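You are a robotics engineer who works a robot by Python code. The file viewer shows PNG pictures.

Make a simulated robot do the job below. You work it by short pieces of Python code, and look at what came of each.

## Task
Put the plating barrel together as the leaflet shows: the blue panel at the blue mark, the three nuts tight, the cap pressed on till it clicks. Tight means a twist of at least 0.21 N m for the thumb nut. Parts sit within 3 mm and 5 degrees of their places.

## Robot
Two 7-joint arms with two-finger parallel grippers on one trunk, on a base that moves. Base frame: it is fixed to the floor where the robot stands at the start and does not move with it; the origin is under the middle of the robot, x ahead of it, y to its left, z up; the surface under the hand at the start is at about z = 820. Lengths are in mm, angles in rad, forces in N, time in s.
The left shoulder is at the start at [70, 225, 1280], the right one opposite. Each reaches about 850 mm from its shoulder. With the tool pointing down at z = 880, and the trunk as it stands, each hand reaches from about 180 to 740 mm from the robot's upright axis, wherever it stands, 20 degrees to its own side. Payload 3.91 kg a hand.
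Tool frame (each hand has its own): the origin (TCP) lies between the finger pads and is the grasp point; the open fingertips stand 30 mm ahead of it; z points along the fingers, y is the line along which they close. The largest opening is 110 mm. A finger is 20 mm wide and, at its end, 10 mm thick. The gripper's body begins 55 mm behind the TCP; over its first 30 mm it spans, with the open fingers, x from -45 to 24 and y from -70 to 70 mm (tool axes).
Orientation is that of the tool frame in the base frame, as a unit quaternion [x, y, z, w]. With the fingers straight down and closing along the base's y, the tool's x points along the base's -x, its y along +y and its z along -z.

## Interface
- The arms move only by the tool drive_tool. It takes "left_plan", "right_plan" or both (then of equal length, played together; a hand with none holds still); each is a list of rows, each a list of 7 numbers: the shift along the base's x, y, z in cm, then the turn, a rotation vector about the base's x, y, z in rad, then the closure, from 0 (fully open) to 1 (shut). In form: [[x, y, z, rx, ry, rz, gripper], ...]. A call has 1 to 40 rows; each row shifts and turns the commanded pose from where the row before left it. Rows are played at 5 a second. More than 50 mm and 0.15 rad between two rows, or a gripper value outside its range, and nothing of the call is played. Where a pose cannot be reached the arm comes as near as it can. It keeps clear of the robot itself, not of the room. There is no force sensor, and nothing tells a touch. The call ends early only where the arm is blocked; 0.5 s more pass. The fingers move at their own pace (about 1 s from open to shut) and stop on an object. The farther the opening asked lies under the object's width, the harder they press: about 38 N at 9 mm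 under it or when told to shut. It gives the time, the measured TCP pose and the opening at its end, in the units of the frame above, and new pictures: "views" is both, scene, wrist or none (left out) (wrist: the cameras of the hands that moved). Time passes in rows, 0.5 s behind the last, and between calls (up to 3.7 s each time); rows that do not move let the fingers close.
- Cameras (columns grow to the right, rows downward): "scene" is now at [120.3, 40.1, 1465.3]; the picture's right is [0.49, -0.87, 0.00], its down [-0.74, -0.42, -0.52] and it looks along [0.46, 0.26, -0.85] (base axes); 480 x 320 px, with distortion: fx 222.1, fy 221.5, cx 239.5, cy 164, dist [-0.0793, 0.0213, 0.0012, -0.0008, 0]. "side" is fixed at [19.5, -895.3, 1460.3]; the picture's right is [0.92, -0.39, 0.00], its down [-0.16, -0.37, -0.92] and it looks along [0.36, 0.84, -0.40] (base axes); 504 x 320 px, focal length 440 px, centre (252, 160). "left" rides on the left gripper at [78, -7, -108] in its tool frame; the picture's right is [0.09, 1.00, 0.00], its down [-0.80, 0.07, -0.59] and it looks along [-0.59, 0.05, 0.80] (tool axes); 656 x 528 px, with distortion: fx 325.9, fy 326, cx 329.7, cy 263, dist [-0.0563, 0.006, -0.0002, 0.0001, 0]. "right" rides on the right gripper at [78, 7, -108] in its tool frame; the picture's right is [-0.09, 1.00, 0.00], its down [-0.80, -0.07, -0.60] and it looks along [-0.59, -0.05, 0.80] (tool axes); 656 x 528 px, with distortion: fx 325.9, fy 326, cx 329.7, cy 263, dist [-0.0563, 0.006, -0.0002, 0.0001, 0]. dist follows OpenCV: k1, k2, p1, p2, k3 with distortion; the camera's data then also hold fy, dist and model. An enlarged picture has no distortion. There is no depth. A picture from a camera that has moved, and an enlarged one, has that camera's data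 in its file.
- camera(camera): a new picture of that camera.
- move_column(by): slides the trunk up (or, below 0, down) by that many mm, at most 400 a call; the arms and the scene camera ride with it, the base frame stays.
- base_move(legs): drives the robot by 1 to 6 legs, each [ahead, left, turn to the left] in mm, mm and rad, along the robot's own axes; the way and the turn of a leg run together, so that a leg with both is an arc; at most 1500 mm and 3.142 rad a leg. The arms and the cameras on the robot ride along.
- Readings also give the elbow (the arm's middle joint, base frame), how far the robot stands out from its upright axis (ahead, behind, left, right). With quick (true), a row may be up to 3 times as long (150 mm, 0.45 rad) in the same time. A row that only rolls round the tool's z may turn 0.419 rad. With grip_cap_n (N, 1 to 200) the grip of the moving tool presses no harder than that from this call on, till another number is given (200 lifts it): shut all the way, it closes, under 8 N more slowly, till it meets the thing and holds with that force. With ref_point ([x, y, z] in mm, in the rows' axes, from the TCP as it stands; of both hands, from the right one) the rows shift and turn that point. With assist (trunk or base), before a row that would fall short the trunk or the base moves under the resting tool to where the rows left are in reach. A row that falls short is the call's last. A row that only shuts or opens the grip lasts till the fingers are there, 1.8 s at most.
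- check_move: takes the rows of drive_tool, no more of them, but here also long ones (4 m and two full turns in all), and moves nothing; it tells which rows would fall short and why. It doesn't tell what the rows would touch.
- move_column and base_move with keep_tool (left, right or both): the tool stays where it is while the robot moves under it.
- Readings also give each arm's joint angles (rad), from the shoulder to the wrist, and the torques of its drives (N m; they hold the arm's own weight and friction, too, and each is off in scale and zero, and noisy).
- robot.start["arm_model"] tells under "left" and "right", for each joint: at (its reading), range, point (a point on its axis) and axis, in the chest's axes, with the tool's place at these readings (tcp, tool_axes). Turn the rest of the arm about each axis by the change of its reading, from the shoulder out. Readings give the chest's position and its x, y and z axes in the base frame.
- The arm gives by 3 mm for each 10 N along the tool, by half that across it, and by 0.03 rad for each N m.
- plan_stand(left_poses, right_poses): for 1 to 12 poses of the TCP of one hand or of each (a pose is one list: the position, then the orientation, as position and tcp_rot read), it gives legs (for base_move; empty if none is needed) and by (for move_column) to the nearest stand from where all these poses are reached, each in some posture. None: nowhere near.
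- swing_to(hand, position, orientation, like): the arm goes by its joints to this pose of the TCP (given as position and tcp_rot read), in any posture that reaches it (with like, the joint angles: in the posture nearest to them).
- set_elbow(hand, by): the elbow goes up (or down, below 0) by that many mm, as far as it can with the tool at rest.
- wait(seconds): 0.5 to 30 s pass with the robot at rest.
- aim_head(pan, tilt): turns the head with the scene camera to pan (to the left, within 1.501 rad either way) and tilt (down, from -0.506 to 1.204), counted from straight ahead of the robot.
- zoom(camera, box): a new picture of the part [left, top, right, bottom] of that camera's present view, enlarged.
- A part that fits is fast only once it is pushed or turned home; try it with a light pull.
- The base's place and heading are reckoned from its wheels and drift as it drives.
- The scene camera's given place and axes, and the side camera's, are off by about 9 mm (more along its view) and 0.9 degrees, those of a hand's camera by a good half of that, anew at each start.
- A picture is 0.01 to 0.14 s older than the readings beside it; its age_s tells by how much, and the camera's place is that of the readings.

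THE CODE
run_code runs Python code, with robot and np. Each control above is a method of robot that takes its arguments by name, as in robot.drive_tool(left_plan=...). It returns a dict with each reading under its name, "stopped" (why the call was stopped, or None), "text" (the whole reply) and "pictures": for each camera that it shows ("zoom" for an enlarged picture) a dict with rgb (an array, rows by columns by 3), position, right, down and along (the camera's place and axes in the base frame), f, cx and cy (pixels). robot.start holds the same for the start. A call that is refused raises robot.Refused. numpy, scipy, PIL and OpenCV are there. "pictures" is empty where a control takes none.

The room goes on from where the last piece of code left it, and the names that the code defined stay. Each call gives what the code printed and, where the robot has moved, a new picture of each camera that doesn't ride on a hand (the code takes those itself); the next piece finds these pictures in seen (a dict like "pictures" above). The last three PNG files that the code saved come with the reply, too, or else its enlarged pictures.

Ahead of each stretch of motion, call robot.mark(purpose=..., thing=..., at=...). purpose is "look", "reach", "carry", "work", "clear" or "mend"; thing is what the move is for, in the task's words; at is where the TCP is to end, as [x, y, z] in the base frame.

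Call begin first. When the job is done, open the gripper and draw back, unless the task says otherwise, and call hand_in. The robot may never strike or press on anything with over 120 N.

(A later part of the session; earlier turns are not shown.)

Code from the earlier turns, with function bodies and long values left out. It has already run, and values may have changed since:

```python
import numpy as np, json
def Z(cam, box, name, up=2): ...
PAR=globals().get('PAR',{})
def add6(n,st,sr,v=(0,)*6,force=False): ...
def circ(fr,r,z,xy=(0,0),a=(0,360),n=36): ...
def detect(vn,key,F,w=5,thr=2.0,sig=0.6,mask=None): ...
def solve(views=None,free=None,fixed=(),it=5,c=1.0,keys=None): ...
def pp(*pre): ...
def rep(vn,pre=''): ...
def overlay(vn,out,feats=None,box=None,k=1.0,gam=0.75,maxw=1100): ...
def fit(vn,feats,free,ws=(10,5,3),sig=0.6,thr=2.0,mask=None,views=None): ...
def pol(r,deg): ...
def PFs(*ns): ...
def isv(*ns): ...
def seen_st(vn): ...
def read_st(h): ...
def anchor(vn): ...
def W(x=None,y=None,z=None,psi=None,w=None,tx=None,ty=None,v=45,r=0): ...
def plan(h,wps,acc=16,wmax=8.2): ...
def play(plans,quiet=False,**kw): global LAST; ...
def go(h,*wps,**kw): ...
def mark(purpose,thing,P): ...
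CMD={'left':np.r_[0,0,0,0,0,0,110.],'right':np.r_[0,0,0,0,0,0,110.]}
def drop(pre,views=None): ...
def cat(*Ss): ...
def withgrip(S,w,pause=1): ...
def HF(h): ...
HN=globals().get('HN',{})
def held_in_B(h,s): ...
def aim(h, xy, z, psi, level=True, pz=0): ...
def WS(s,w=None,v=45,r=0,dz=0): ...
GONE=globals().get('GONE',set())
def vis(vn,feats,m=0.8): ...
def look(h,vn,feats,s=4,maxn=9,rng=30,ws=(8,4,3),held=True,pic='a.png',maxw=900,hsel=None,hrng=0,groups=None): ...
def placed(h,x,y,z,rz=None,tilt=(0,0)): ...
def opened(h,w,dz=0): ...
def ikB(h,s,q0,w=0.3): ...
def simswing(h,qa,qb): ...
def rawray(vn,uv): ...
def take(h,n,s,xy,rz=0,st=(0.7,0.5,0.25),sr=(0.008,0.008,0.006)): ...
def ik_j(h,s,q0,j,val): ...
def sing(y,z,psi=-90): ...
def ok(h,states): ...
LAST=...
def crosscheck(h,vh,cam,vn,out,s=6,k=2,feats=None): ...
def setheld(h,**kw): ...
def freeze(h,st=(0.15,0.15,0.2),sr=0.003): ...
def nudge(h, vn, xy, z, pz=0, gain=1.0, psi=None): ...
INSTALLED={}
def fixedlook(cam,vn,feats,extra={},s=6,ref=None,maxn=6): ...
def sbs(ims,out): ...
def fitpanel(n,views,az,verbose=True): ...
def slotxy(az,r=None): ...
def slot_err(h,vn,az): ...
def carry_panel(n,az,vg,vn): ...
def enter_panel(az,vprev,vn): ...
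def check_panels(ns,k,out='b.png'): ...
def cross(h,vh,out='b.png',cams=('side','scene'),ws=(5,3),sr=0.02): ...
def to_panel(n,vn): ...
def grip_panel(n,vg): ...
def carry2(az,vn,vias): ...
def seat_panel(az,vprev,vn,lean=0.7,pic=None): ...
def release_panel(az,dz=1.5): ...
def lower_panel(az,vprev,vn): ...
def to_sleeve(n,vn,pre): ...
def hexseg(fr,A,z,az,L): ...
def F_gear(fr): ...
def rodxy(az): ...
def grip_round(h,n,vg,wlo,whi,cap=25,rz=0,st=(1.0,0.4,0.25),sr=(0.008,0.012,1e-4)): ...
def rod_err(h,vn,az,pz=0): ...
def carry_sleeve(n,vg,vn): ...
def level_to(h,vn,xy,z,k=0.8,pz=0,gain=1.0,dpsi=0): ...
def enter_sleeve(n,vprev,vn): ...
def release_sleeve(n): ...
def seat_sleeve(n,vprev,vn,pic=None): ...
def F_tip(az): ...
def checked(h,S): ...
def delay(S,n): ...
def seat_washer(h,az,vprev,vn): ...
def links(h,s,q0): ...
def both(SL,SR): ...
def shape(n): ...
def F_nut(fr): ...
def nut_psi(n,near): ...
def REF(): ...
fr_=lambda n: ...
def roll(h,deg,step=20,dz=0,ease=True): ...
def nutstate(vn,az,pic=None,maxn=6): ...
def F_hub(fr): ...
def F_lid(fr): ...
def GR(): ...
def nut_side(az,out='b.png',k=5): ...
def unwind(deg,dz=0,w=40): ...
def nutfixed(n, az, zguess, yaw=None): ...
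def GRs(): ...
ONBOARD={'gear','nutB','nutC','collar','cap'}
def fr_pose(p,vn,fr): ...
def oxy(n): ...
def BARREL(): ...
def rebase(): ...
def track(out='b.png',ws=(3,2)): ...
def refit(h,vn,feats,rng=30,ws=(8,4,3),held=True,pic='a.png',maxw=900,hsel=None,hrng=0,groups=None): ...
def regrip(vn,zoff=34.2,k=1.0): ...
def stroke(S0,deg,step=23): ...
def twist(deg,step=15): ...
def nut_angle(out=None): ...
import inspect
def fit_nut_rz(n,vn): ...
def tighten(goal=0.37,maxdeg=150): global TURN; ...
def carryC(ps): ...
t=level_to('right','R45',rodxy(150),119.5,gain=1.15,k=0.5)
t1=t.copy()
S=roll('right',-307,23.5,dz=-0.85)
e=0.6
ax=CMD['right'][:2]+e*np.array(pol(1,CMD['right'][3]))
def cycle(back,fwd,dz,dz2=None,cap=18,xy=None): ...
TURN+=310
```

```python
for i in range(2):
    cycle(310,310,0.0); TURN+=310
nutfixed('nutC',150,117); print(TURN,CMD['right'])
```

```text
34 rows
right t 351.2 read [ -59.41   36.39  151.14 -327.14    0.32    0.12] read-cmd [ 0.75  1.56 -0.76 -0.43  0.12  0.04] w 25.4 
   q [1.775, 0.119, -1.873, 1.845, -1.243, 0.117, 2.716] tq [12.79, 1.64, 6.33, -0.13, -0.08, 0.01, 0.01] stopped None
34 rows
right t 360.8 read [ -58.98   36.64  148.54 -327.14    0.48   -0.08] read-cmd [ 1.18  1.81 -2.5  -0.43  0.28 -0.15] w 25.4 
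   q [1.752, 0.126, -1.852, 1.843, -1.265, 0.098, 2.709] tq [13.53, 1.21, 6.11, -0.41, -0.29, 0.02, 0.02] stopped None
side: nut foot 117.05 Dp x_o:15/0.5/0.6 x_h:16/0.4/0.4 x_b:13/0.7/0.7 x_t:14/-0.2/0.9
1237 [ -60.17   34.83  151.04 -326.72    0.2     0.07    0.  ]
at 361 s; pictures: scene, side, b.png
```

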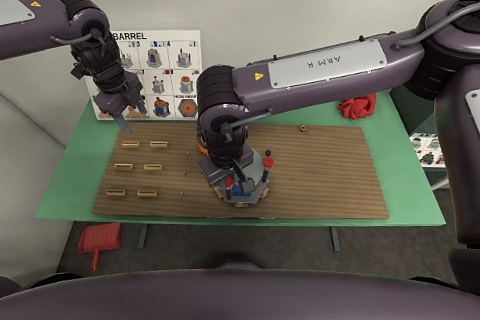

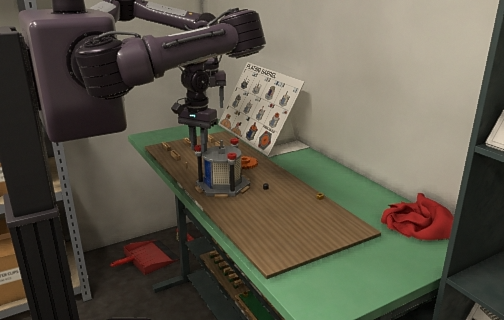

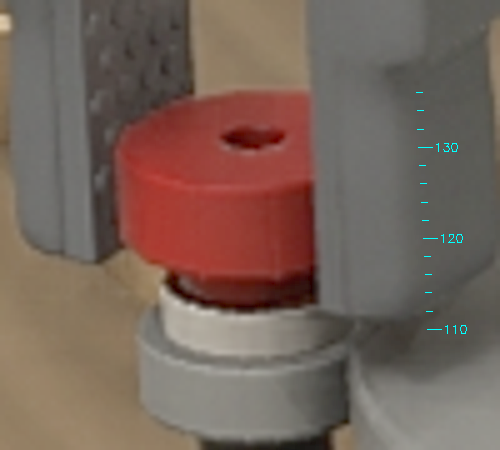

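```python
def washerfixed(az,zguess=110.8):
    add6('x',(0.25,0.25,1.5),(0.003,0.003,1e-4),[*rodxy(az),zguess,0,0,0],force=True)
    Fx={'x_t':circ('B:x',10.0,4.85,a=(190,290),n=16),'x_b':circ('B:x',10.0,0.1,a=(190,290),n=16),'x_e':circ('B:x',12.45,-0.1,a=(190,290),n=16)}
    im=nut_side(az)
    for w in(3,2):
        for k,f in Fx.items(): detect('Dp',k,f,w,thr=3)
        solve(['Dp'],isv('x'),keys=lambda k:k[1].startswith('x_'))
    print('side: washer foot %.2f'%PAR['x.z'],end=' '); rep('Dp','x_'); pp('x'); overlay('Dp','a.png',maxw=700); drop('',['Dp'])
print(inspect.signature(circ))
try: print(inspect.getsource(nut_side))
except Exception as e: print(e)
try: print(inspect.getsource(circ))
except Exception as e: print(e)
Z('side',[185,140,215,170],'c.png')
```

```text
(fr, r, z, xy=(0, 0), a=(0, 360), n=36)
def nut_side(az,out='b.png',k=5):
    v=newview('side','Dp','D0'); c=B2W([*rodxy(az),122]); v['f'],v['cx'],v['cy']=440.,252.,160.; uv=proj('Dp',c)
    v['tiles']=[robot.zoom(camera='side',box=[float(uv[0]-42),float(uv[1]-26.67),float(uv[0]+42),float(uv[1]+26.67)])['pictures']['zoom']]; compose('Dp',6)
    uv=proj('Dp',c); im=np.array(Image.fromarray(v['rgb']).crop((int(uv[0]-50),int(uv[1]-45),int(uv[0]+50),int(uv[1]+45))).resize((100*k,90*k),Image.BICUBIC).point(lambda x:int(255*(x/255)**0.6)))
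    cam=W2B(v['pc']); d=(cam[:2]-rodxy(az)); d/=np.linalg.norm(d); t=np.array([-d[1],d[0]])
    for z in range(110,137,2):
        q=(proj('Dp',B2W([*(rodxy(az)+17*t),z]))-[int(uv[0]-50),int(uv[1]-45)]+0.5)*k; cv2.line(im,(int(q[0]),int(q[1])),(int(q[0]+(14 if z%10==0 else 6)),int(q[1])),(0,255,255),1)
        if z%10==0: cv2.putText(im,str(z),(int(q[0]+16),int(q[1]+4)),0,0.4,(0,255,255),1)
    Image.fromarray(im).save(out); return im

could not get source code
at 361 s; pictures: c.png
```

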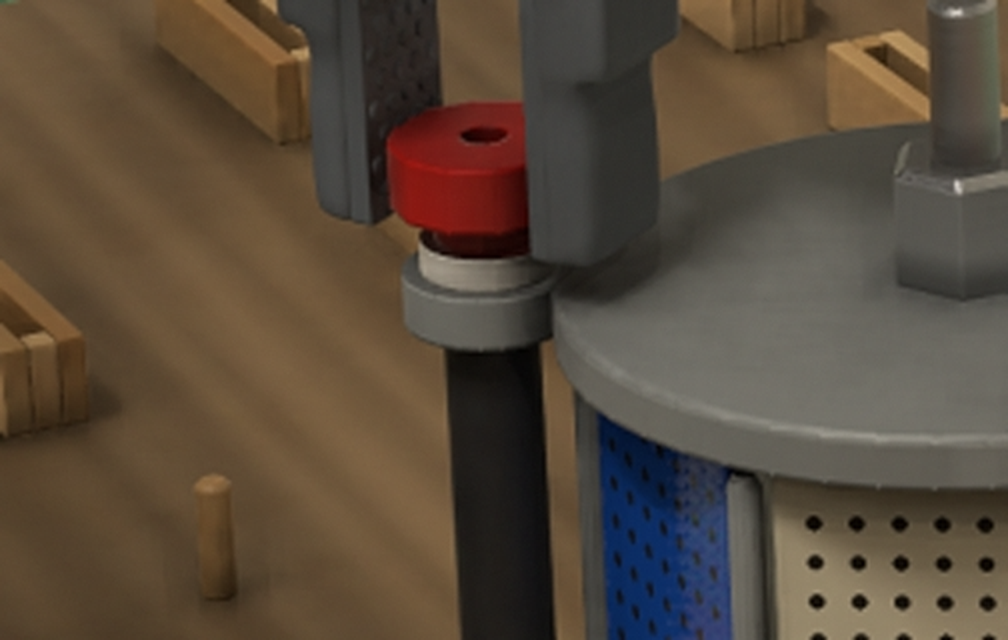

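```python
def washerfixed(az,zguess=110.8,a=(-70,30)):
    add6('x',(0.25,0.25,1.5),(0.003,0.003,1e-4),[*rodxy(az),zguess,0,0,0],force=True)
    Fx={'x_t':circ('B:x',10.0,4.85,a=a,n=16),'x_b':circ('B:x',10.0,0.1,a=a,n=16)}
    im=nut_side(az)
    for w in(3,2):
        for k,f in Fx.items(): detect('Dp',k,f,w,thr=3)
        solve(['Dp'],isv('x'),keys=lambda k:k[1].startswith('x_'))
    print('side: washer foot %.2f'%PAR['x.z'],end=' '); rep('Dp','x_'); drop('',['Dp'])
washerfixed(150); washerfixed(270,a=(-60,60)); nutfixed('nutB',270,115.8); washerfixed(30,a=(-60,60)); nutfixed('nutA',30,115.8);  nutfixed('nutC',150,117)
```

```text
side: washer foot 112.05 Dp x_t:16/0.1/0.2 x_b:16/-0.1/0.1
side: washer foot 110.80 Dp x_t:16/0.5/1.0 x_b:16/-0.6/0.9
side: nut foot 115.47 Dp x_o:20/0.5/0.5 x_h:15/0.4/0.4 x_b:20/0.4/0.4 x_t:20/-0.5/0.7
side: washer foot 111.10 Dp x_t:16/-0.2/0.4 x_b:16/0.1/0.3
side: nut foot 115.64 Dp x_o:19/-0.0/0.5 x_h:15/0.5/0.5 x_b:20/0.3/0.4 x_t:20/-0.3/0.3
side: nut foot 117.04 Dp x_o:14/0.6/0.6 x_h:16/0.4/0.4 x_b:14/0.7/0.7 x_t:14/-0.2/0.9
at 361 s; pictures: b.png
```

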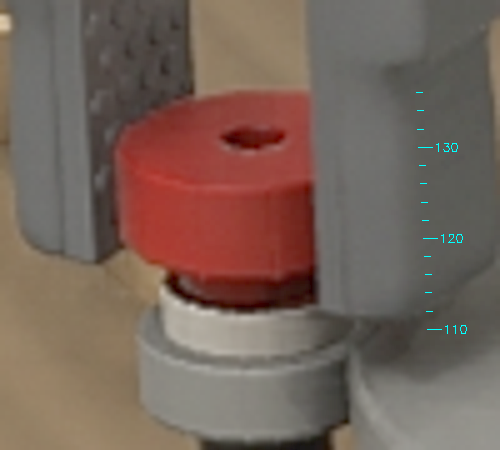

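```python
cycle(310,150,0.0,cap=200); TURN+=150; print(TURN,CMD['right'],LAST['right_grip_width'])
tighten(maxdeg=150)
```

```text
27 rows
right t 367.8 read [ -58.44   36.98  147.64 -166.99   -0.15    0.38] read-cmd [ 1.73  2.15 -2.98 -0.27  0.06  0.38] w 24.9 
   q [1.85, 0.08, -1.955, 1.845, -1.152, 0.176, -0.045] tq [13.51, 2.57, 6.28, -1.08, -0.03, -0.5, 0.07] stopped None
1387 [ -60.17   34.83  150.62 -166.72   -0.21   -0.      0.  ] 24.9
psi cmd -201.7 read -202.1 j7 0.534 tq [14.21, 1.81, 6.16, -0.94, -0.3, -0.76, 0.12] w 24.9
total 1422
psi cmd -231.7 read -231.1 j7 1.038 tq [13.98, 2.01, 7.1, -0.6, -0.28, 0.02, 0.38] w 24.9
total 1452.0
at 370 s; pictures: scene, side
```

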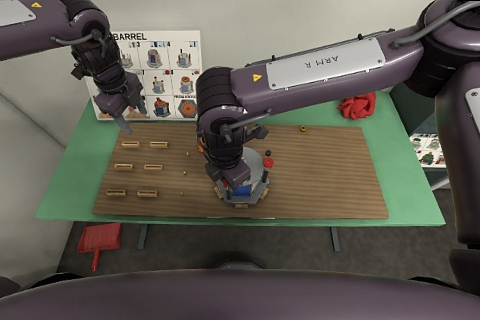

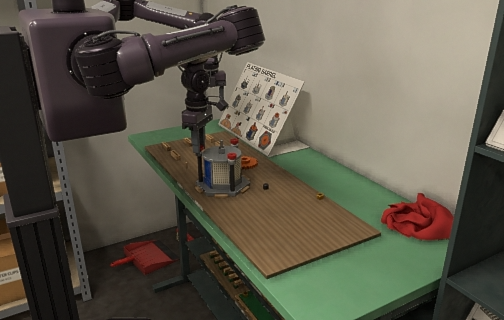

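```python
nutfixed('nutC',150,116.3); washerfixed(150,a=(-30,70))
Z('scene',[120,60,210,125],'a.png'); Z('side',[215,55,310,160],'c.png')
```

```text
side: nut foot 116.43 Dp x_o:11/0.2/0.6 x_h:5/-0.1/0.2 x_b:9/0.1/0.1 x_t:7/0.0/0.6
side: washer foot 110.69 Dp x_t:9/1.6/1.6 x_b:12/-0.3/0.3
at 370 s; pictures: b.png, a.png, c.png
```

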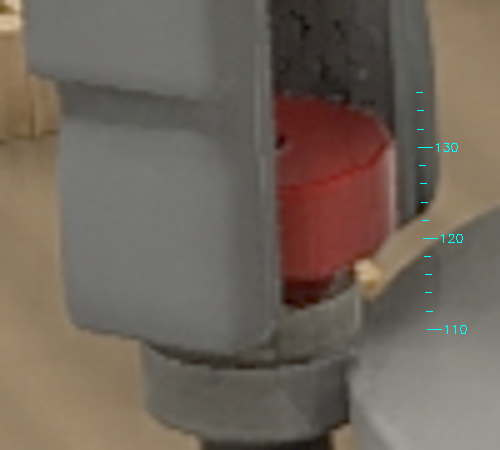

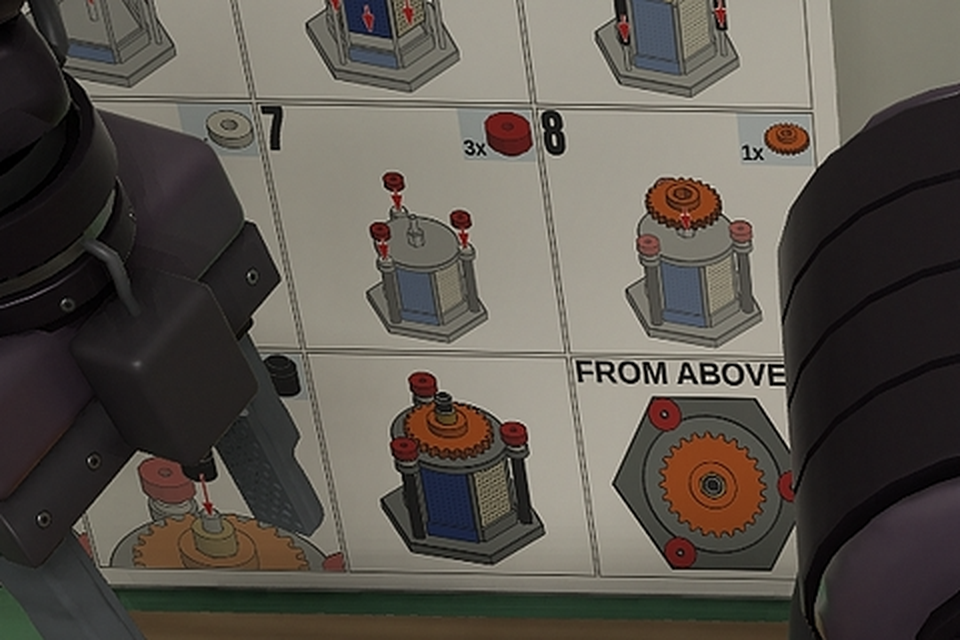

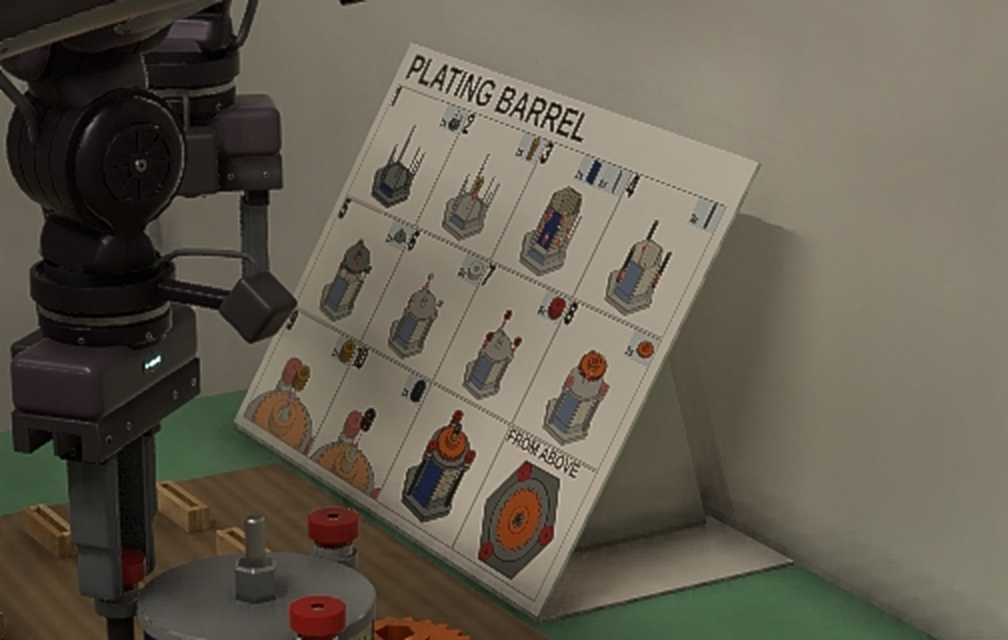

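```python
print(LAST['left_joint angles'], [ (j.get('range')) for j in robot.start['arm_model']['left']['joints']] if 'joints' in robot.start['arm_model']['left'] else robot.start['arm_model']['left'].keys())
h='right'
S0=opened(h,44)
c=CMD[h].copy(); CMD[h]=S0[-1].copy()
S1=plan(h,[W(z=200,v=30,r=15),W(60,-80,195,-175,v=48,r=60),W(*oxy('collar'),56,-110,42,0,0,v=45)])
CMD[h]=c
SR=cat(S0,S1); print(len(SR)); print(np.round(SR,1))
SL=plan('left',[W(130,170,130,-95,64,0,0,v=30,r=50),W(*oxy('gear'),64,-90,62,v=22)])
SL=np.vstack([SL[:1]]*(len(SR)-len(SL))+[SL]); print(np.round(SL,1))
P=both(SL,SR)
```

```text
[1.962, 0.792, -2.142, 1.534, -1.288, 0.274, 0.354] dict_keys(['at', 'range', 'point', 'axis', 'slides', 'tcp', 'tool_axes'])
22
[[ -60.2   34.8  150.6 -231.7   -0.1    0.2    0. ]
 [ -60.2   34.8  150.6 -231.7   -0.1    0.2   44. ]
 [ -60.2   34.8  158.6 -231.7   -0.1    0.2   44. ]
 [ -60.2   34.8  181.7 -231.7   -0.1    0.2   44. ]
 [ -55.3   30.2  199.8 -229.4   -0.1    0.2   44. ]
 [ -42.5   18.   199.3 -223.4   -0.1    0.2   44. ]
 [ -25.9    2.1  198.6 -215.6   -0.1    0.2   44. ]
 [  -9.1  -14.   197.9 -207.6   -0.1    0.2   44. ]
 [   7.8  -30.1  197.2 -199.6   -0.1    0.2   44. ]
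 [  24.7  -46.2  196.5 -191.7   -0.1    0.2   44. ]
 [  41.5  -62.4  195.7 -183.7   -0.1    0.2   44. ]
 [  58.8  -78.8  191.  -175.8   -0.1    0.2   43.9]
 [  76.9  -95.7  179.4 -167.8   -0.1    0.2   43.8]
 [  95.6 -113.   162.6 -159.8   -0.1    0.1   43.5]
 [ 114.3 -130.3  145.6 -151.9   -0.1    0.1   43.3]
 [ 133.  -147.6  128.5 -143.9   -0.     0.1   43. ]
 [ 151.7 -164.9  111.5 -136.    -0.     0.1   42.8]
 [ 170.4 -182.2   94.5 -128.    -0.     0.1   42.6]
 [ 188.4 -198.9   78.1 -120.3   -0.     0.    42.3]
 [ 201.8 -211.3   65.9 -114.6   -0.     0.    42.1]
 [ 209.9 -218.8   58.6 -111.2   -0.     0.    42. ]
 [ 212.7 -221.4   56.  -110.     0.     0.    42. ]]
[[ 106.1  300.2  189.8 -110.     0.     0.2   64. ]
 [ 106.1  300.2  189.8 -110.     0.     0.2   64. ]
 [ 106.1  300.2  189.8 -110.     0.     0.2   64. ]
 [ 106.1  300.2  189.8 -110.     0.     0.2   64. ]
 [ 106.1  300.2  189.8 -110.     0.     0.2   64. ]
 [ 106.1  300.2  189.8 -110.     0.     0.2   64. ]
 [ 106.1  300.2  189.8 -110.     0.     0.2   64. ]
 [ 106.1  300.2  189.8 -110.     0.     0.2   64. ]
 [ 106.1  300.2  189.8 -110.     0.     0.2   64. ]
 [ 106.1  300.2  189.8 -110.     0.     0.2   64. ]
 [ 106.1  300.2  189.8 -110.     0.     0.2   64. ]
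 [ 107.2  294.   186.9 -109.3    0.     0.2   64. ]
 [ 110.5  276.3  178.8 -107.3    0.     0.1   64. ]
 [ 115.2  250.7  167.1 -104.3    0.     0.1   64. ]
 [ 119.9  224.9  155.2 -101.3    0.     0.1   64. ]
 [ 124.6  199.3  143.1  -98.4    0.     0.    64. ]
 [ 128.5  176.8  129.5  -96.     0.     0.    63.8]
 [ 131.5  157.7  114.6  -94.1    0.     0.    63.5]
 [ 133.9  141.4   99.2  -92.7    0.     0.    63.1]
 [ 135.8  127.    83.8  -91.5    0.     0.    62.6]
 [ 137.6  113.7   69.5  -90.4    0.     0.    62.2]
 [ 138.3  108.5   64.   -90.     0.     0.    62. ]]
at 370 s; pictures: scene, side
```

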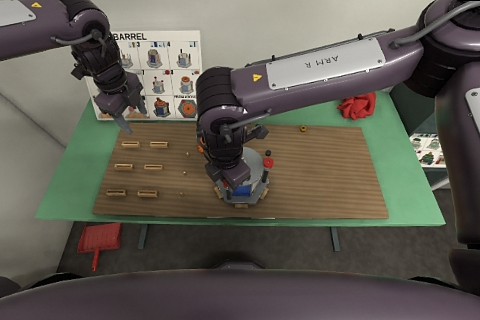

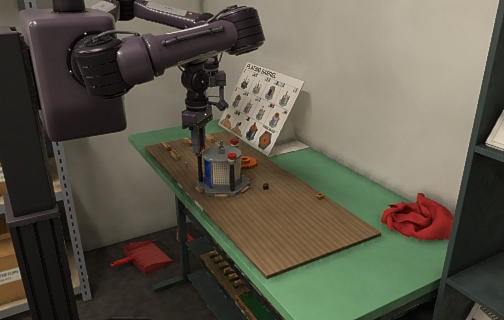

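```python
SL=plan('left',[W(130,170,130,-120,64,0,0,v=30,r=50),W(*oxy('gear'),64,-125,62,v=22)])
SL=np.vstack([SL[:1]]*(len(SR)-len(SL))+[SL])
mark('reach','gear',[*oxy('gear'),64])
play(both(SL,SR))
placed('right',*rodxy(150),115.7,rz=0.0); GONE.add('nutC'); INSTALLED['nutC']=150
look('left','L57',PFs('gear'),s=3,maxw=1000); pp('ogear')
```

```text
left t 376.4 read [ 138.13  110.11   63.69 -124.7    -0.23   -0.06] read-cmd [-0.2   1.57 -0.31  0.3  -0.23 -0.06] w 62.0 
   q [1.627, 0.248, -2.119, 1.197, -1.077, 0.234, 0.387] tq [21.74, 0.95, 5.99, -0.99, 0.08, -0.06, 0.0] stopped None
right t 376.4 read [ 214.51 -218.76   53.93 -110.52    0.18    0.16] read-cmd [ 1.83  2.62 -2.07 -0.52  0.18  0.16] w 42.0 
   q [1.538, 0.211, -2.243, 0.691, -1.066, 0.48, -2.161] tq [19.55, -0.1, 2.69, -1.89, -0.08, 0.2, -0.01] stopped None
n 96 med 0.08 inl 0.99 sig [0.09 0.11 0.2 ]
seen [ 138.62  108.59   63.31 -124.67   -0.28   -0.11] seen-cmd [ 0.29  0.05 -0.69  0.33 -0.28 -0.11]
ogear x=137.94(0.04) y=108.33(0.04) z=-0.00(0.01) rx=0.00d(0.01) ry=-0.00d(0.01) rz=-9.21d(0.20)
at 376 s; pictures: scene, side, a.png
```

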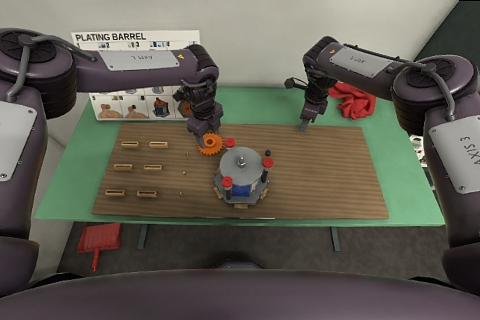

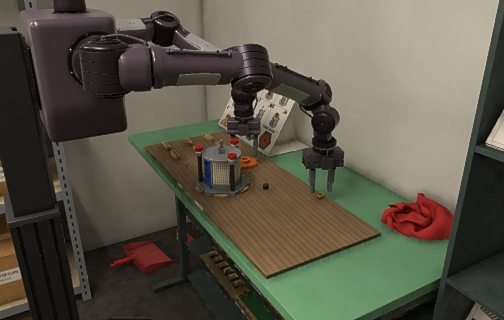

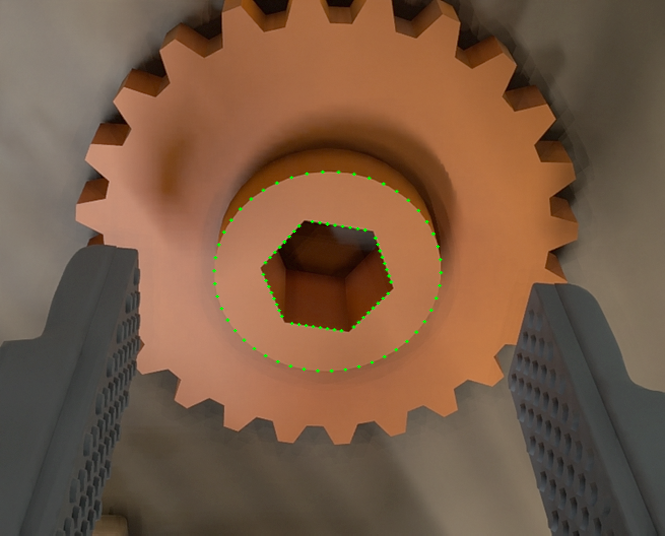

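```python
anchor('L57')
go('left',W(*oxy('gear'),42.0,None,52,0,0,v=14))
look('left','L58',PFs('gear'),s=3,maxw=1000); print(oxy('gear'))
```

```text
seen [ 138.62  108.59   63.31 -124.67   -0.28   -0.11] seen-cmd [ 0.29  0.05 -0.69  0.33 -0.28 -0.11] seen-read [ 0.49 -1.51 -0.38  0.03 -0.06 -0.06]
left t 377.4 read [ 138.12  109.29   41.89 -124.54   -0.14   -0.52] read-cmd [-0.21  0.75 -0.11  0.12 -0.14 -0.52] w 52.4 
   q [1.585, 0.236, -2.129, 1.164, -1.047, 0.213, 0.379] tq [20.93, 0.18, 5.45, -0.57, 0.08, 0.03, -0.08] stopped None
n 96 med 0.1 inl 0.99 sig [0.05 0.1  0.17]
seen [ 137.63  109.09   42.7  -124.56   -0.21   -0.46] seen-cmd [-0.7   0.55  0.7   0.11 -0.21 -0.46]
[138.33 108.54]
at 377 s; pictures: scene, side, a.png
```

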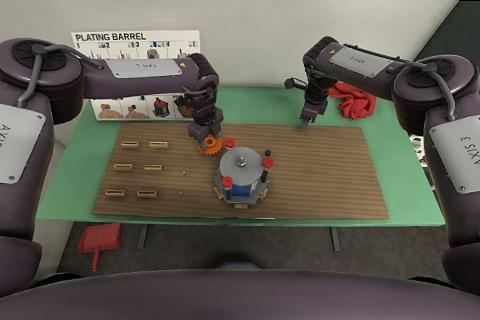

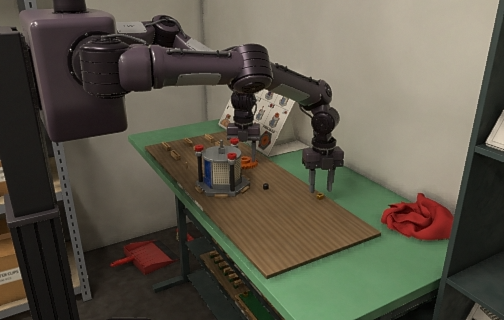

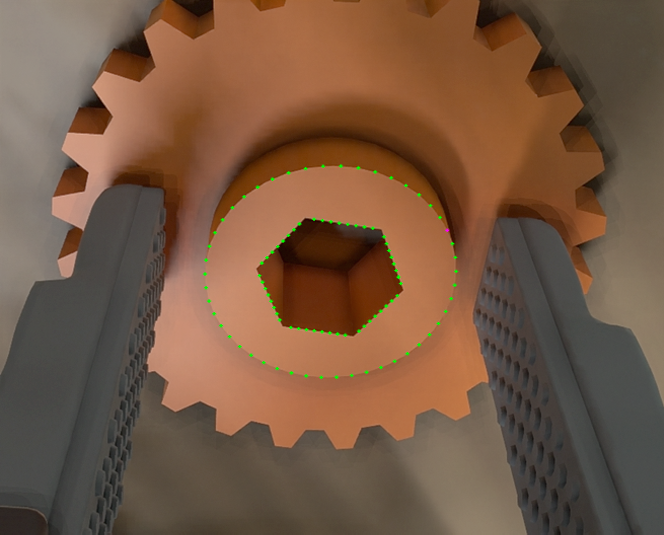

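```python
grip_round('left','gear','L58',36,42,cap=32,rz=PAR['ogear.rz'],sr=(0.008,0.012,0.2))
ONBOARD.discard('gear')
print(BARREL().keys())
pp('olid')
```

```text
seen [ 137.63  109.09   42.7  -124.56   -0.21   -0.46] seen-cmd [-0.7   0.55  0.7   0.11 -0.21 -0.46] seen-read [-0.49 -0.2   0.82 -0.02 -0.07  0.06]
w 40.8
hgear x=0.12(0.00) y=-0.37(0.00) z=-42.70(0.00) rx=-0.49d(0.00) ry=-0.09d(0.00) rz=115.35d(0.00)
dict_keys(['wo0', 'wo60', 'wo120', 'wo240', 'wo300', 'pl0', 'pl60', 'pl120', 'pl180', 'pl240', 'pl300', 'wA_o', 'wA_h', 'wB_o', 'wB_h', 'wC_o', 'wC_h', 'lid_o', 'lid_sl', 'lid_sr', 'lid_eo30', 'lid_eh30', 'lid_eo150', 'lid_eh150', 'lid_eo270', 'lid_eh270', 'lid_st', 'lid_hx-1', 'lid_hx1', 'lid_hb30', 'lid_hb90', 'lid_hb150', 'lid_hb210', 'lid_hb270', 'lid_hb330', 's1_sl', 's1_sr', 's1_b', 's2_sl', 's2_sr', 's2_b', 's3_sl', 's3_sr', 's3_b', 'rod30-1', 'rod301', 'rod150-1', 'rod1501', 'rod270-1', 'rod2701', 'tip30', 'tip150', 'tip270'])
olid x=-0.29(0.06) y=0.32(0.06) z=94.98(0.05) rx=0.00d(0.04) ry=0.00d(0.04) rz=0.15d(0.07)
at 378 s; pictures: scene, side
```

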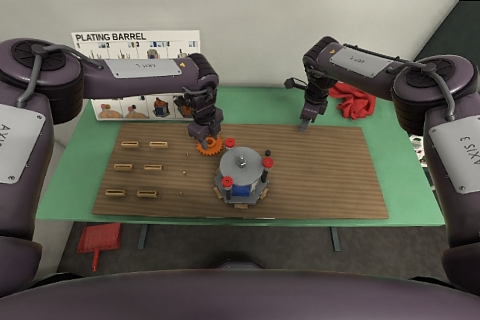

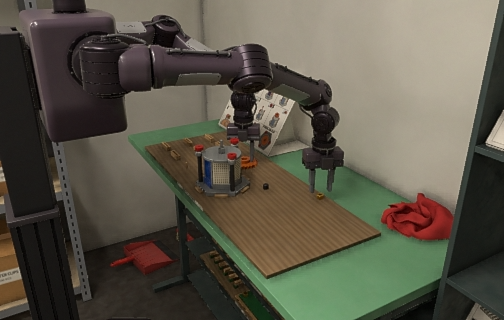

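```python
look('left','L59',REF(),s=3,maxw=1000)
track('b.png')
```

```text
Traceback (most recent call last):
  File "code167", line 1, in <module>
    look('left','L59',REF(),s=3,maxw=1000)
    ~~~~^^^^^^^^^^^^^^^^^^^^^^^^^^^^^^^^^^
  File "code118", line 33, in refit
    if rng: pull(vn,[Fs],isv(vn),rng)
            ~~~~^^^^^^^^^^^^^^^^^^^^^
ValueError: need at least one array to concatenate
at 378 s; pictures: 1293_zoom.png
```

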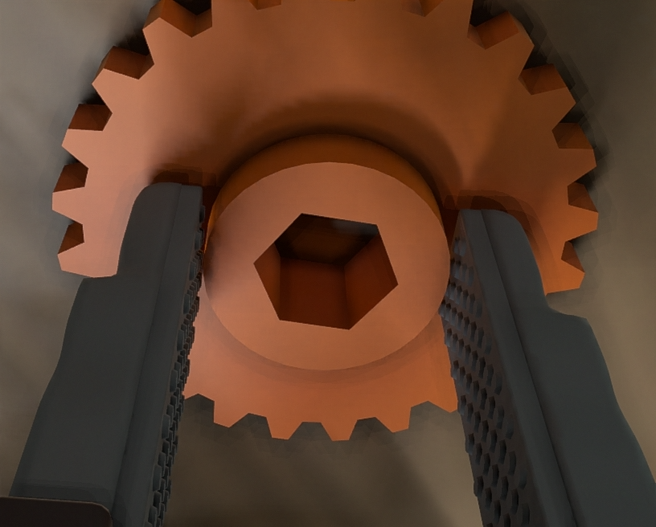

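```python
vn='L59'
Fh=vis(vn,HF('left')); fit(vn,Fh,isv(HN['left']),ws=(6,3)); pp(HN['left']); rep(vn); overlay(vn,'a.png',maxw=800)
track('b.png'); pp('olid')
```

```text
hgear x=0.29(0.17) y=-0.23(0.08) z=-42.76(0.17) rx=-0.52d(0.23) ry=0.10d(0.22) rz=115.29d(0.30)
L59 held_o:42/0.2/0.2 held_x0:8/0.0/0.0 held_x60:8/-0.1/0.1 held_x120:8/-0.0/0.1 held_x180:8/-0.0/0.0 held_x240:8/-0.1/0.1 held_x300:8/-0.0/0.0
barrel on the board [ 0.05  0.04 -0.  ] [ 0.   -0.   -1.18]
olid x=-0.30(0.07) y=0.48(0.07) z=94.98(0.05) rx=0.00d(0.04) ry=0.00d(0.04) rz=0.15d(0.07)
olid x=-0.30(0.07) y=0.48(0.07) z=94.98(0.05) rx=0.00d(0.04) ry=0.00d(0.04) rz=0.15d(0.07)
at 378 s; pictures: a.png, b.png
```

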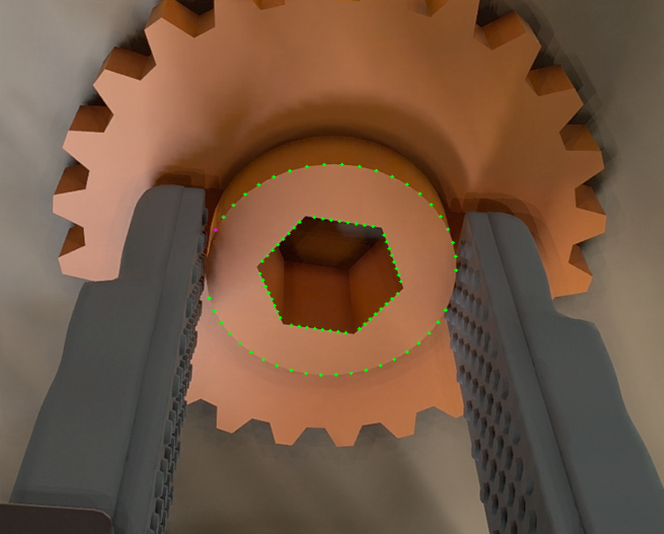

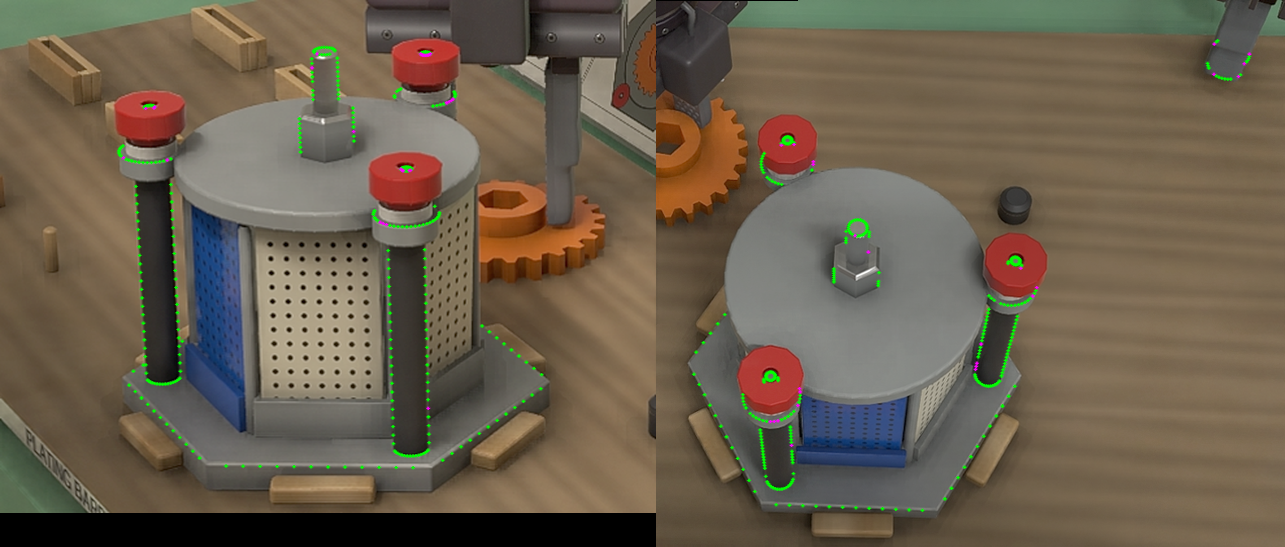

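```python
for h in('left','right'): print(h,CMD[h],read_st(h))
print(seen_st('L58'), oxy('collar'), oxy('cap'))
a,b=held_in_B('left',CMD['left']); yaw=np.degrees(np.arctan2(b[1,0],b[0,0])); print(a,yaw)
```

```text
left [ 134.92  111.66   42.7  -123.35   -0.2    -0.46    0.  ] [ 135.12  112.     41.99 -123.33   -0.13   -0.52]
right [ 216.93 -217.15   56.   -108.79   -0.      0.     42.  ] [ 218.23 -214.25   53.73 -109.31    0.18    0.16]
[ 134.92  111.66   42.7  -123.35   -0.2    -0.46] [ 216.93 -217.15] [106.38 -86.69]
[134.91 111.39  -0.06] -8.057132554864122
at 378 s; pictures: none, as the robot has not moved
```

```python
lidxy=np.array([PAR['olid.x'],PAR['olid.y']]); ps=CMD['left'][3]+(30+np.degrees(PAR['olid.rz'])-yaw)
tgt=aim('left',lidxy,136,ps); print(tgt)
S=plan('left',[W(z=120,v=32,r=30),W(115,95,208,CMD['left'][3]+10,v=40,r=35),W(tgt[0],tgt[1],212,ps,None,tgt[4],tgt[5],v=32,r=10),WS(tgt,v=12)])
print(np.round(S,1))
for s in S:
    d=np.linalg.norm(s[:2]-rodxy(30))-45-14; print(round(d),round(s[2]-42.8-131),end=' | ')
```

```text
[ -0.49   0.82 178.76 -85.14  -0.05  -0.53]
[[ 134.9  111.7   42.7 -123.4   -0.2   -0.5    0. ]
 [ 134.9  111.7   50.9 -123.4   -0.2   -0.5    0. ]
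 [ 134.9  111.7   74.5 -123.4   -0.2   -0.5    0. ]
 [ 134.5  111.3  106.5 -123.1   -0.2   -0.5    0. ]
 [ 131.1  108.5  135.8 -121.4   -0.2   -0.5    0. ]
 [ 123.3  101.9  171.4 -117.5   -0.2   -0.5    0. ]
 [ 110.8   91.6  202.1 -112.7   -0.2   -0.5    0. ]
 [  87.9   72.9  208.9 -106.7   -0.2   -0.5    0. ]
 [  63.6   53.1  209.8 -100.8   -0.1   -0.5    0. ]
 [  39.3   33.2  210.6  -94.8   -0.1   -0.5    0. ]
 [  16.7   14.8  211.4  -89.3   -0.1   -0.5    0. ]
 [   2.     2.9  210.9  -85.8   -0.1   -0.5    0. ]
 [  -0.5    0.8  198.2  -85.1   -0.1   -0.5    0. ]
 [  -0.5    0.8  186.4  -85.1   -0.1   -0.5    0. ]
 [  -0.5    0.8  178.8  -85.1   -0.1   -0.5    0. ]]
48 -131 | 48 -123 | 48 -99 | 48 -67 | 43 -38 | 33 -2 | 17 28 | -12 35 | -40 36 | -38 37 | -11 38 | 7 37 | 11 24 | 11 13 | 11 5 |
at 378 s; pictures: none, as the robot has not moved
```

```python
S=plan('left',[W(z=120,v=32,r=30),W(115,95,208,CMD['left'][3]+10,v=40,r=35),W(tgt[0],tgt[1],213,ps,None,tgt[4],tgt[5],v=28,r=5),WS(tgt,v=10)])
print(np.round(S[-8:],1))
mark('carry','gear',tgt[:3])
play({'left':checked('left',S)})
look('left','L60',BARREL(),s=3,maxw=1200)
```

```text
[[ 54.   45.3 210.6 -98.4  -0.1  -0.5   0. ]
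 [ 33.4  28.5 211.5 -93.4  -0.1  -0.5   0. ]
 [ 14.2  12.8 212.4 -88.7  -0.1  -0.5   0. ]
 [  1.9   2.8 212.9 -85.7  -0.1  -0.5   0. ]
 [ -0.5   0.8 204.4 -85.1  -0.1  -0.5   0. ]
 [ -0.5   0.8 194.9 -85.1  -0.1  -0.5   0. ]
 [ -0.5   0.8 185.4 -85.1  -0.1  -0.5   0. ]
 [ -0.5   0.8 178.8 -85.1  -0.1  -0.5   0. ]]
left t 381.9 read [ -1.51  -0.03 177.61 -85.36   0.22  -0.37] read-cmd [-1.02 -0.85 -1.15 -0.22  0.28  0.16] w 40.8 
   q [1.915, 0.185, -1.97, 1.773, -1.18, 0.253, 1.628] tq [17.12, 2.29, 6.75, -0.83, 0.11, -0.04, -0.1] stopped None
hgear x=0.28(0.17) y=-0.21(0.08) z=-42.68(0.18) rx=-0.43d(0.24) ry=0.09d(0.22) rz=115.25d(0.30)
part foot [ -1.43  -0.21 136.77] tilt [0.27 0.14] yaw 30.06
n 219 med 0.45 inl 0.76 sig [0.05 0.04 0.06]
seen [ -1.47  -0.08 179.45 -85.18   0.21  -0.3 ] seen-cmd [-0.98 -0.9   0.7  -0.04  0.27  0.23]
at 382 s; pictures: scene, side, a.png
```

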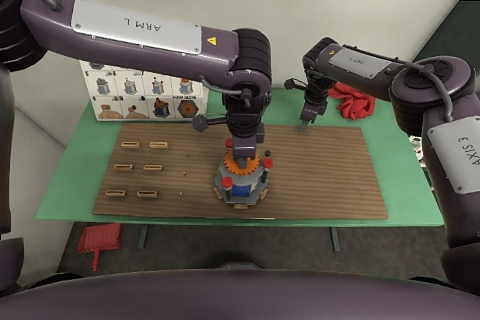

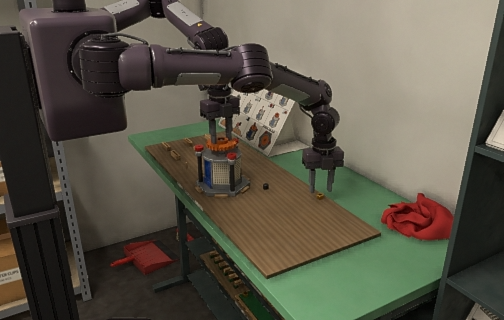

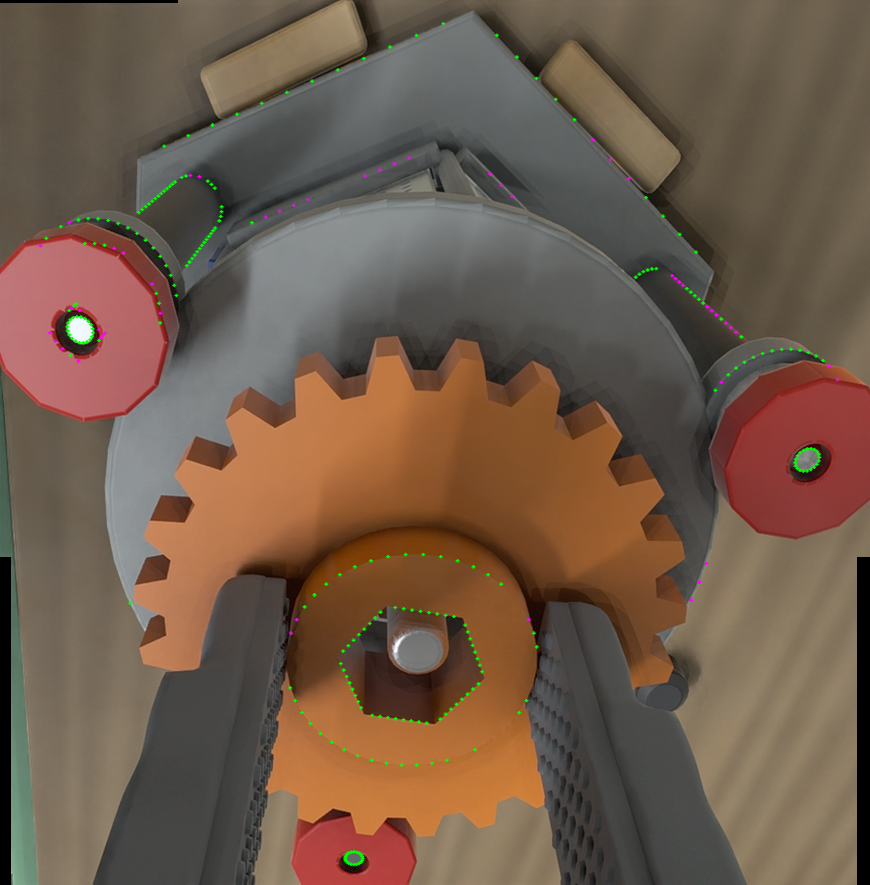

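```python
def stub_xy(vn,w=(8,4,3)):
    add6('x',(2,2,0.01),(1e-4,1e-4,1e-4),[*lidxy,PAR['olid.z']+PAR['stubH'],0,0,0],force=True)
    f=circ('B:x','stubt_r',0,n=24)
    for w_ in w:
        detect(vn,'x_t',f,w_,thr=3); solve([vn],isv('x'),keys=lambda k:k[1].startswith('x_'))
    rep(vn,'x_'); r=np.array([PAR['x.x'],PAR['x.y']]); print('stub',r); overlay(vn,'a.png',maxw=1400); drop('x_'); return r
sx=stub_xy('L60')
Z('left',[280,160,380,260],'b.png')
```

```text
L60 x_t:24/-0.2/0.3
stub [-0.32  0.49]
at 382 s; pictures: a.png, b.png
```

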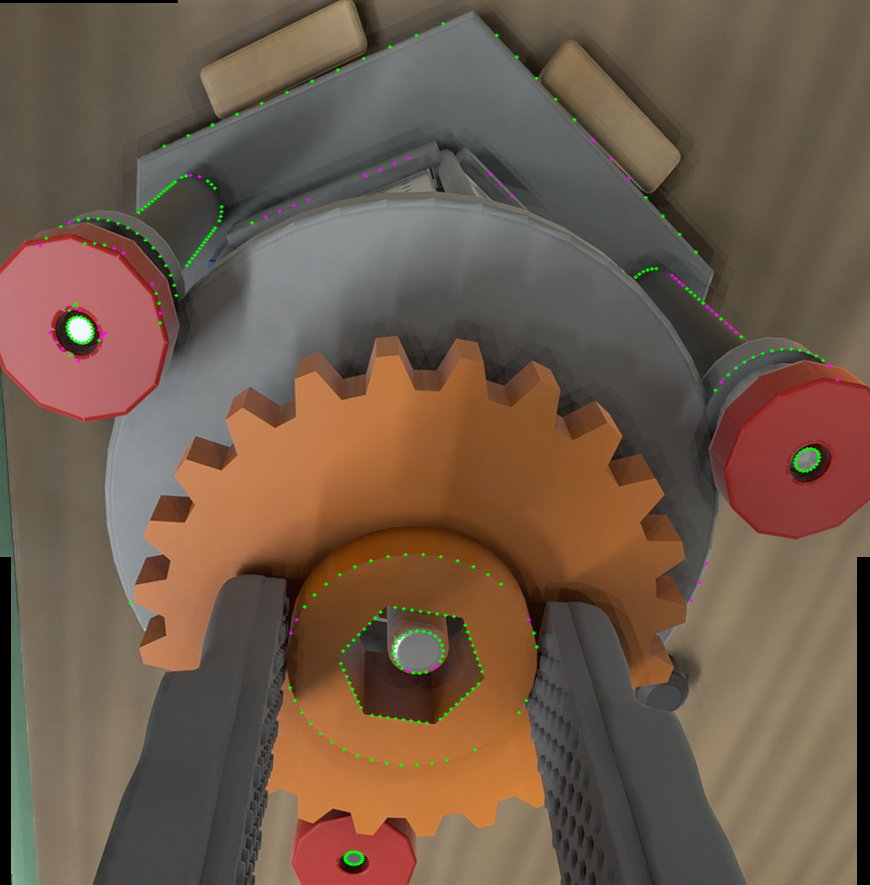

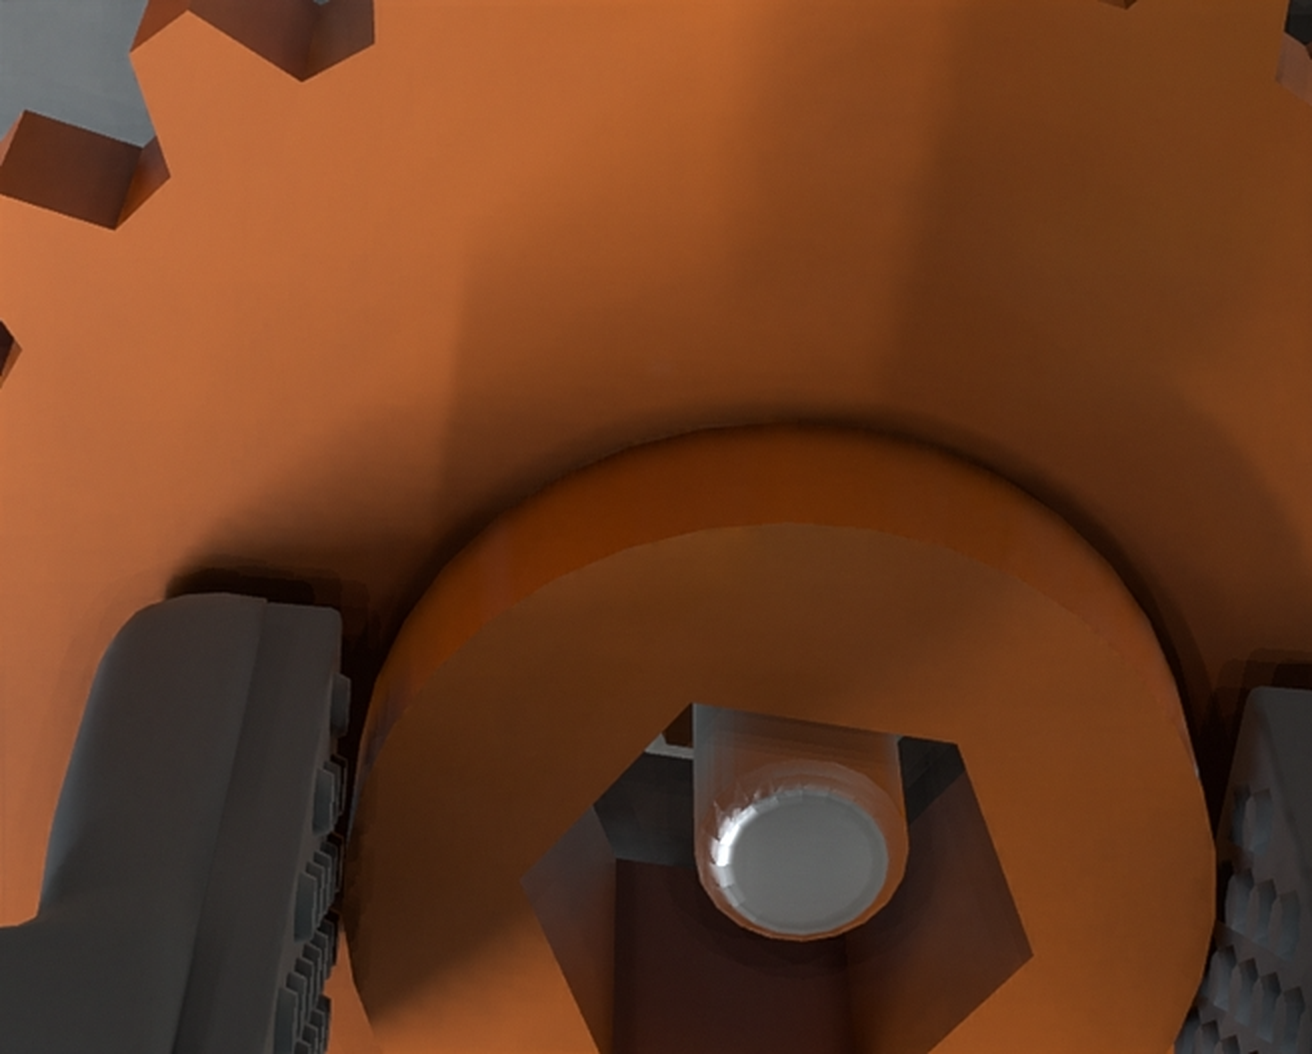

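```python
t=level_to('left','L60',lidxy,124.5,gain=1.2); print(t)
t1=t.copy(); t1[2]=CMD['left'][2]-4.5
go('left',WS(t1,v=4.5,r=1),WS(t,v=4))
look('left','L61',BARREL(),s=3,maxw=1000); stub_xy('L61')
```

```text
[ -0.2    0.91 167.18 -85.18   0.    -0.41]
left t 383.0 read [ -0.73   1.91 166.81 -85.36  -0.34  -0.28] read-cmd [-0.54  0.99 -0.37 -0.18 -0.34  0.13] w 40.8 
   q [1.89, 0.19, -1.986, 1.766, -1.161, 0.23, 1.616] tq [17.06, 1.63, 6.58, -1.43, -0.01, -0.27, -0.08] stopped None
hgear x=0.24(0.18) y=-0.20(0.09) z=-42.65(0.18) rx=-0.41d(0.25) ry=0.13d(0.26) rz=115.22d(0.33)
part foot [ -0.02   1.12 124.75] tilt [-0.21  0.18] yaw 30.05
n 261 med 0.48 inl 0.76 sig [0.03 0.03 0.05]
seen [ -0.01   1.6  167.39 -85.17  -0.31  -0.24] seen-cmd [ 0.18  0.69  0.21  0.02 -0.31  0.17]
L61 x_t:24/0.2/1.0
stub [0.   0.25]
at 383 s; pictures: scene, side, a.png
```

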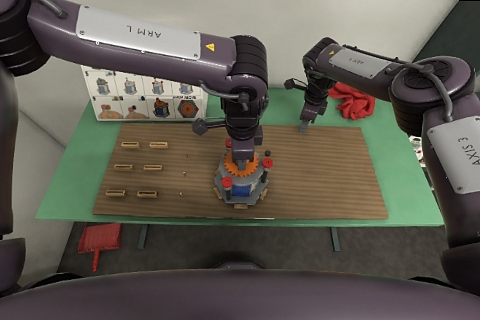

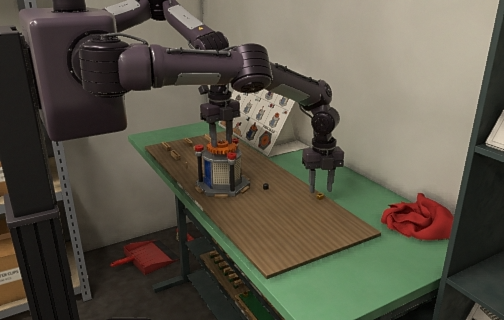

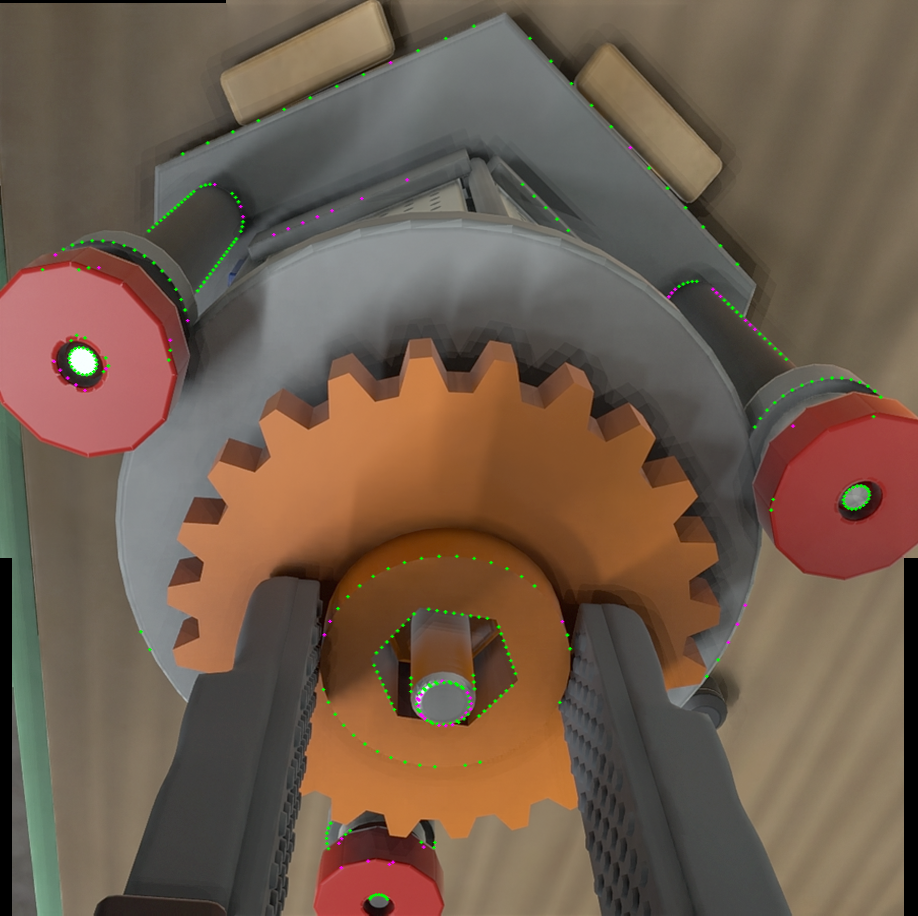

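```python
t=level_to('left','L61',lidxy,109.0,gain=0.8); print(t)
go('left',WS(t,v=5))
look('left','L62',BARREL(),s=3,maxw=1000); stub_xy('L62'); Z('side',[195,135,255,175],'b.png')
```

```text
[ -0.35   0.96 151.65 -85.17  -0.13  -0.38]
left t 384.1 read [ -0.64   1.89 153.41 -85.36  -0.18  -0.28] read-cmd [-0.3   0.93  1.76 -0.19 -0.05  0.1 ] w 40.8 
   q [1.874, 0.175, -2.014, 1.756, -1.131, 0.215, 1.62] tq [13.81, 0.3, 4.99, -0.08, 0.31, 0.04, -0.11] stopped None
hgear x=0.41(0.20) y=-0.14(0.09) z=-42.88(0.18) rx=-0.18d(0.24) ry=0.31d(0.30) rz=115.37d(0.34)
part foot [ -0.24   0.72 111.12] tilt [ 0.02 -0.13] yaw 30.23
n 286 med 0.47 inl 0.78 sig [0.02 0.03 0.04]
seen [ -0.39   1.34 154.   -85.14  -0.27  -0.34] seen-cmd [-0.04  0.39  2.35  0.02 -0.14  0.05]
L62 x_t:23/0.0/0.7
stub [-0.31  0.4 ]
at 384 s; pictures: scene, side, a.png, b.png
```

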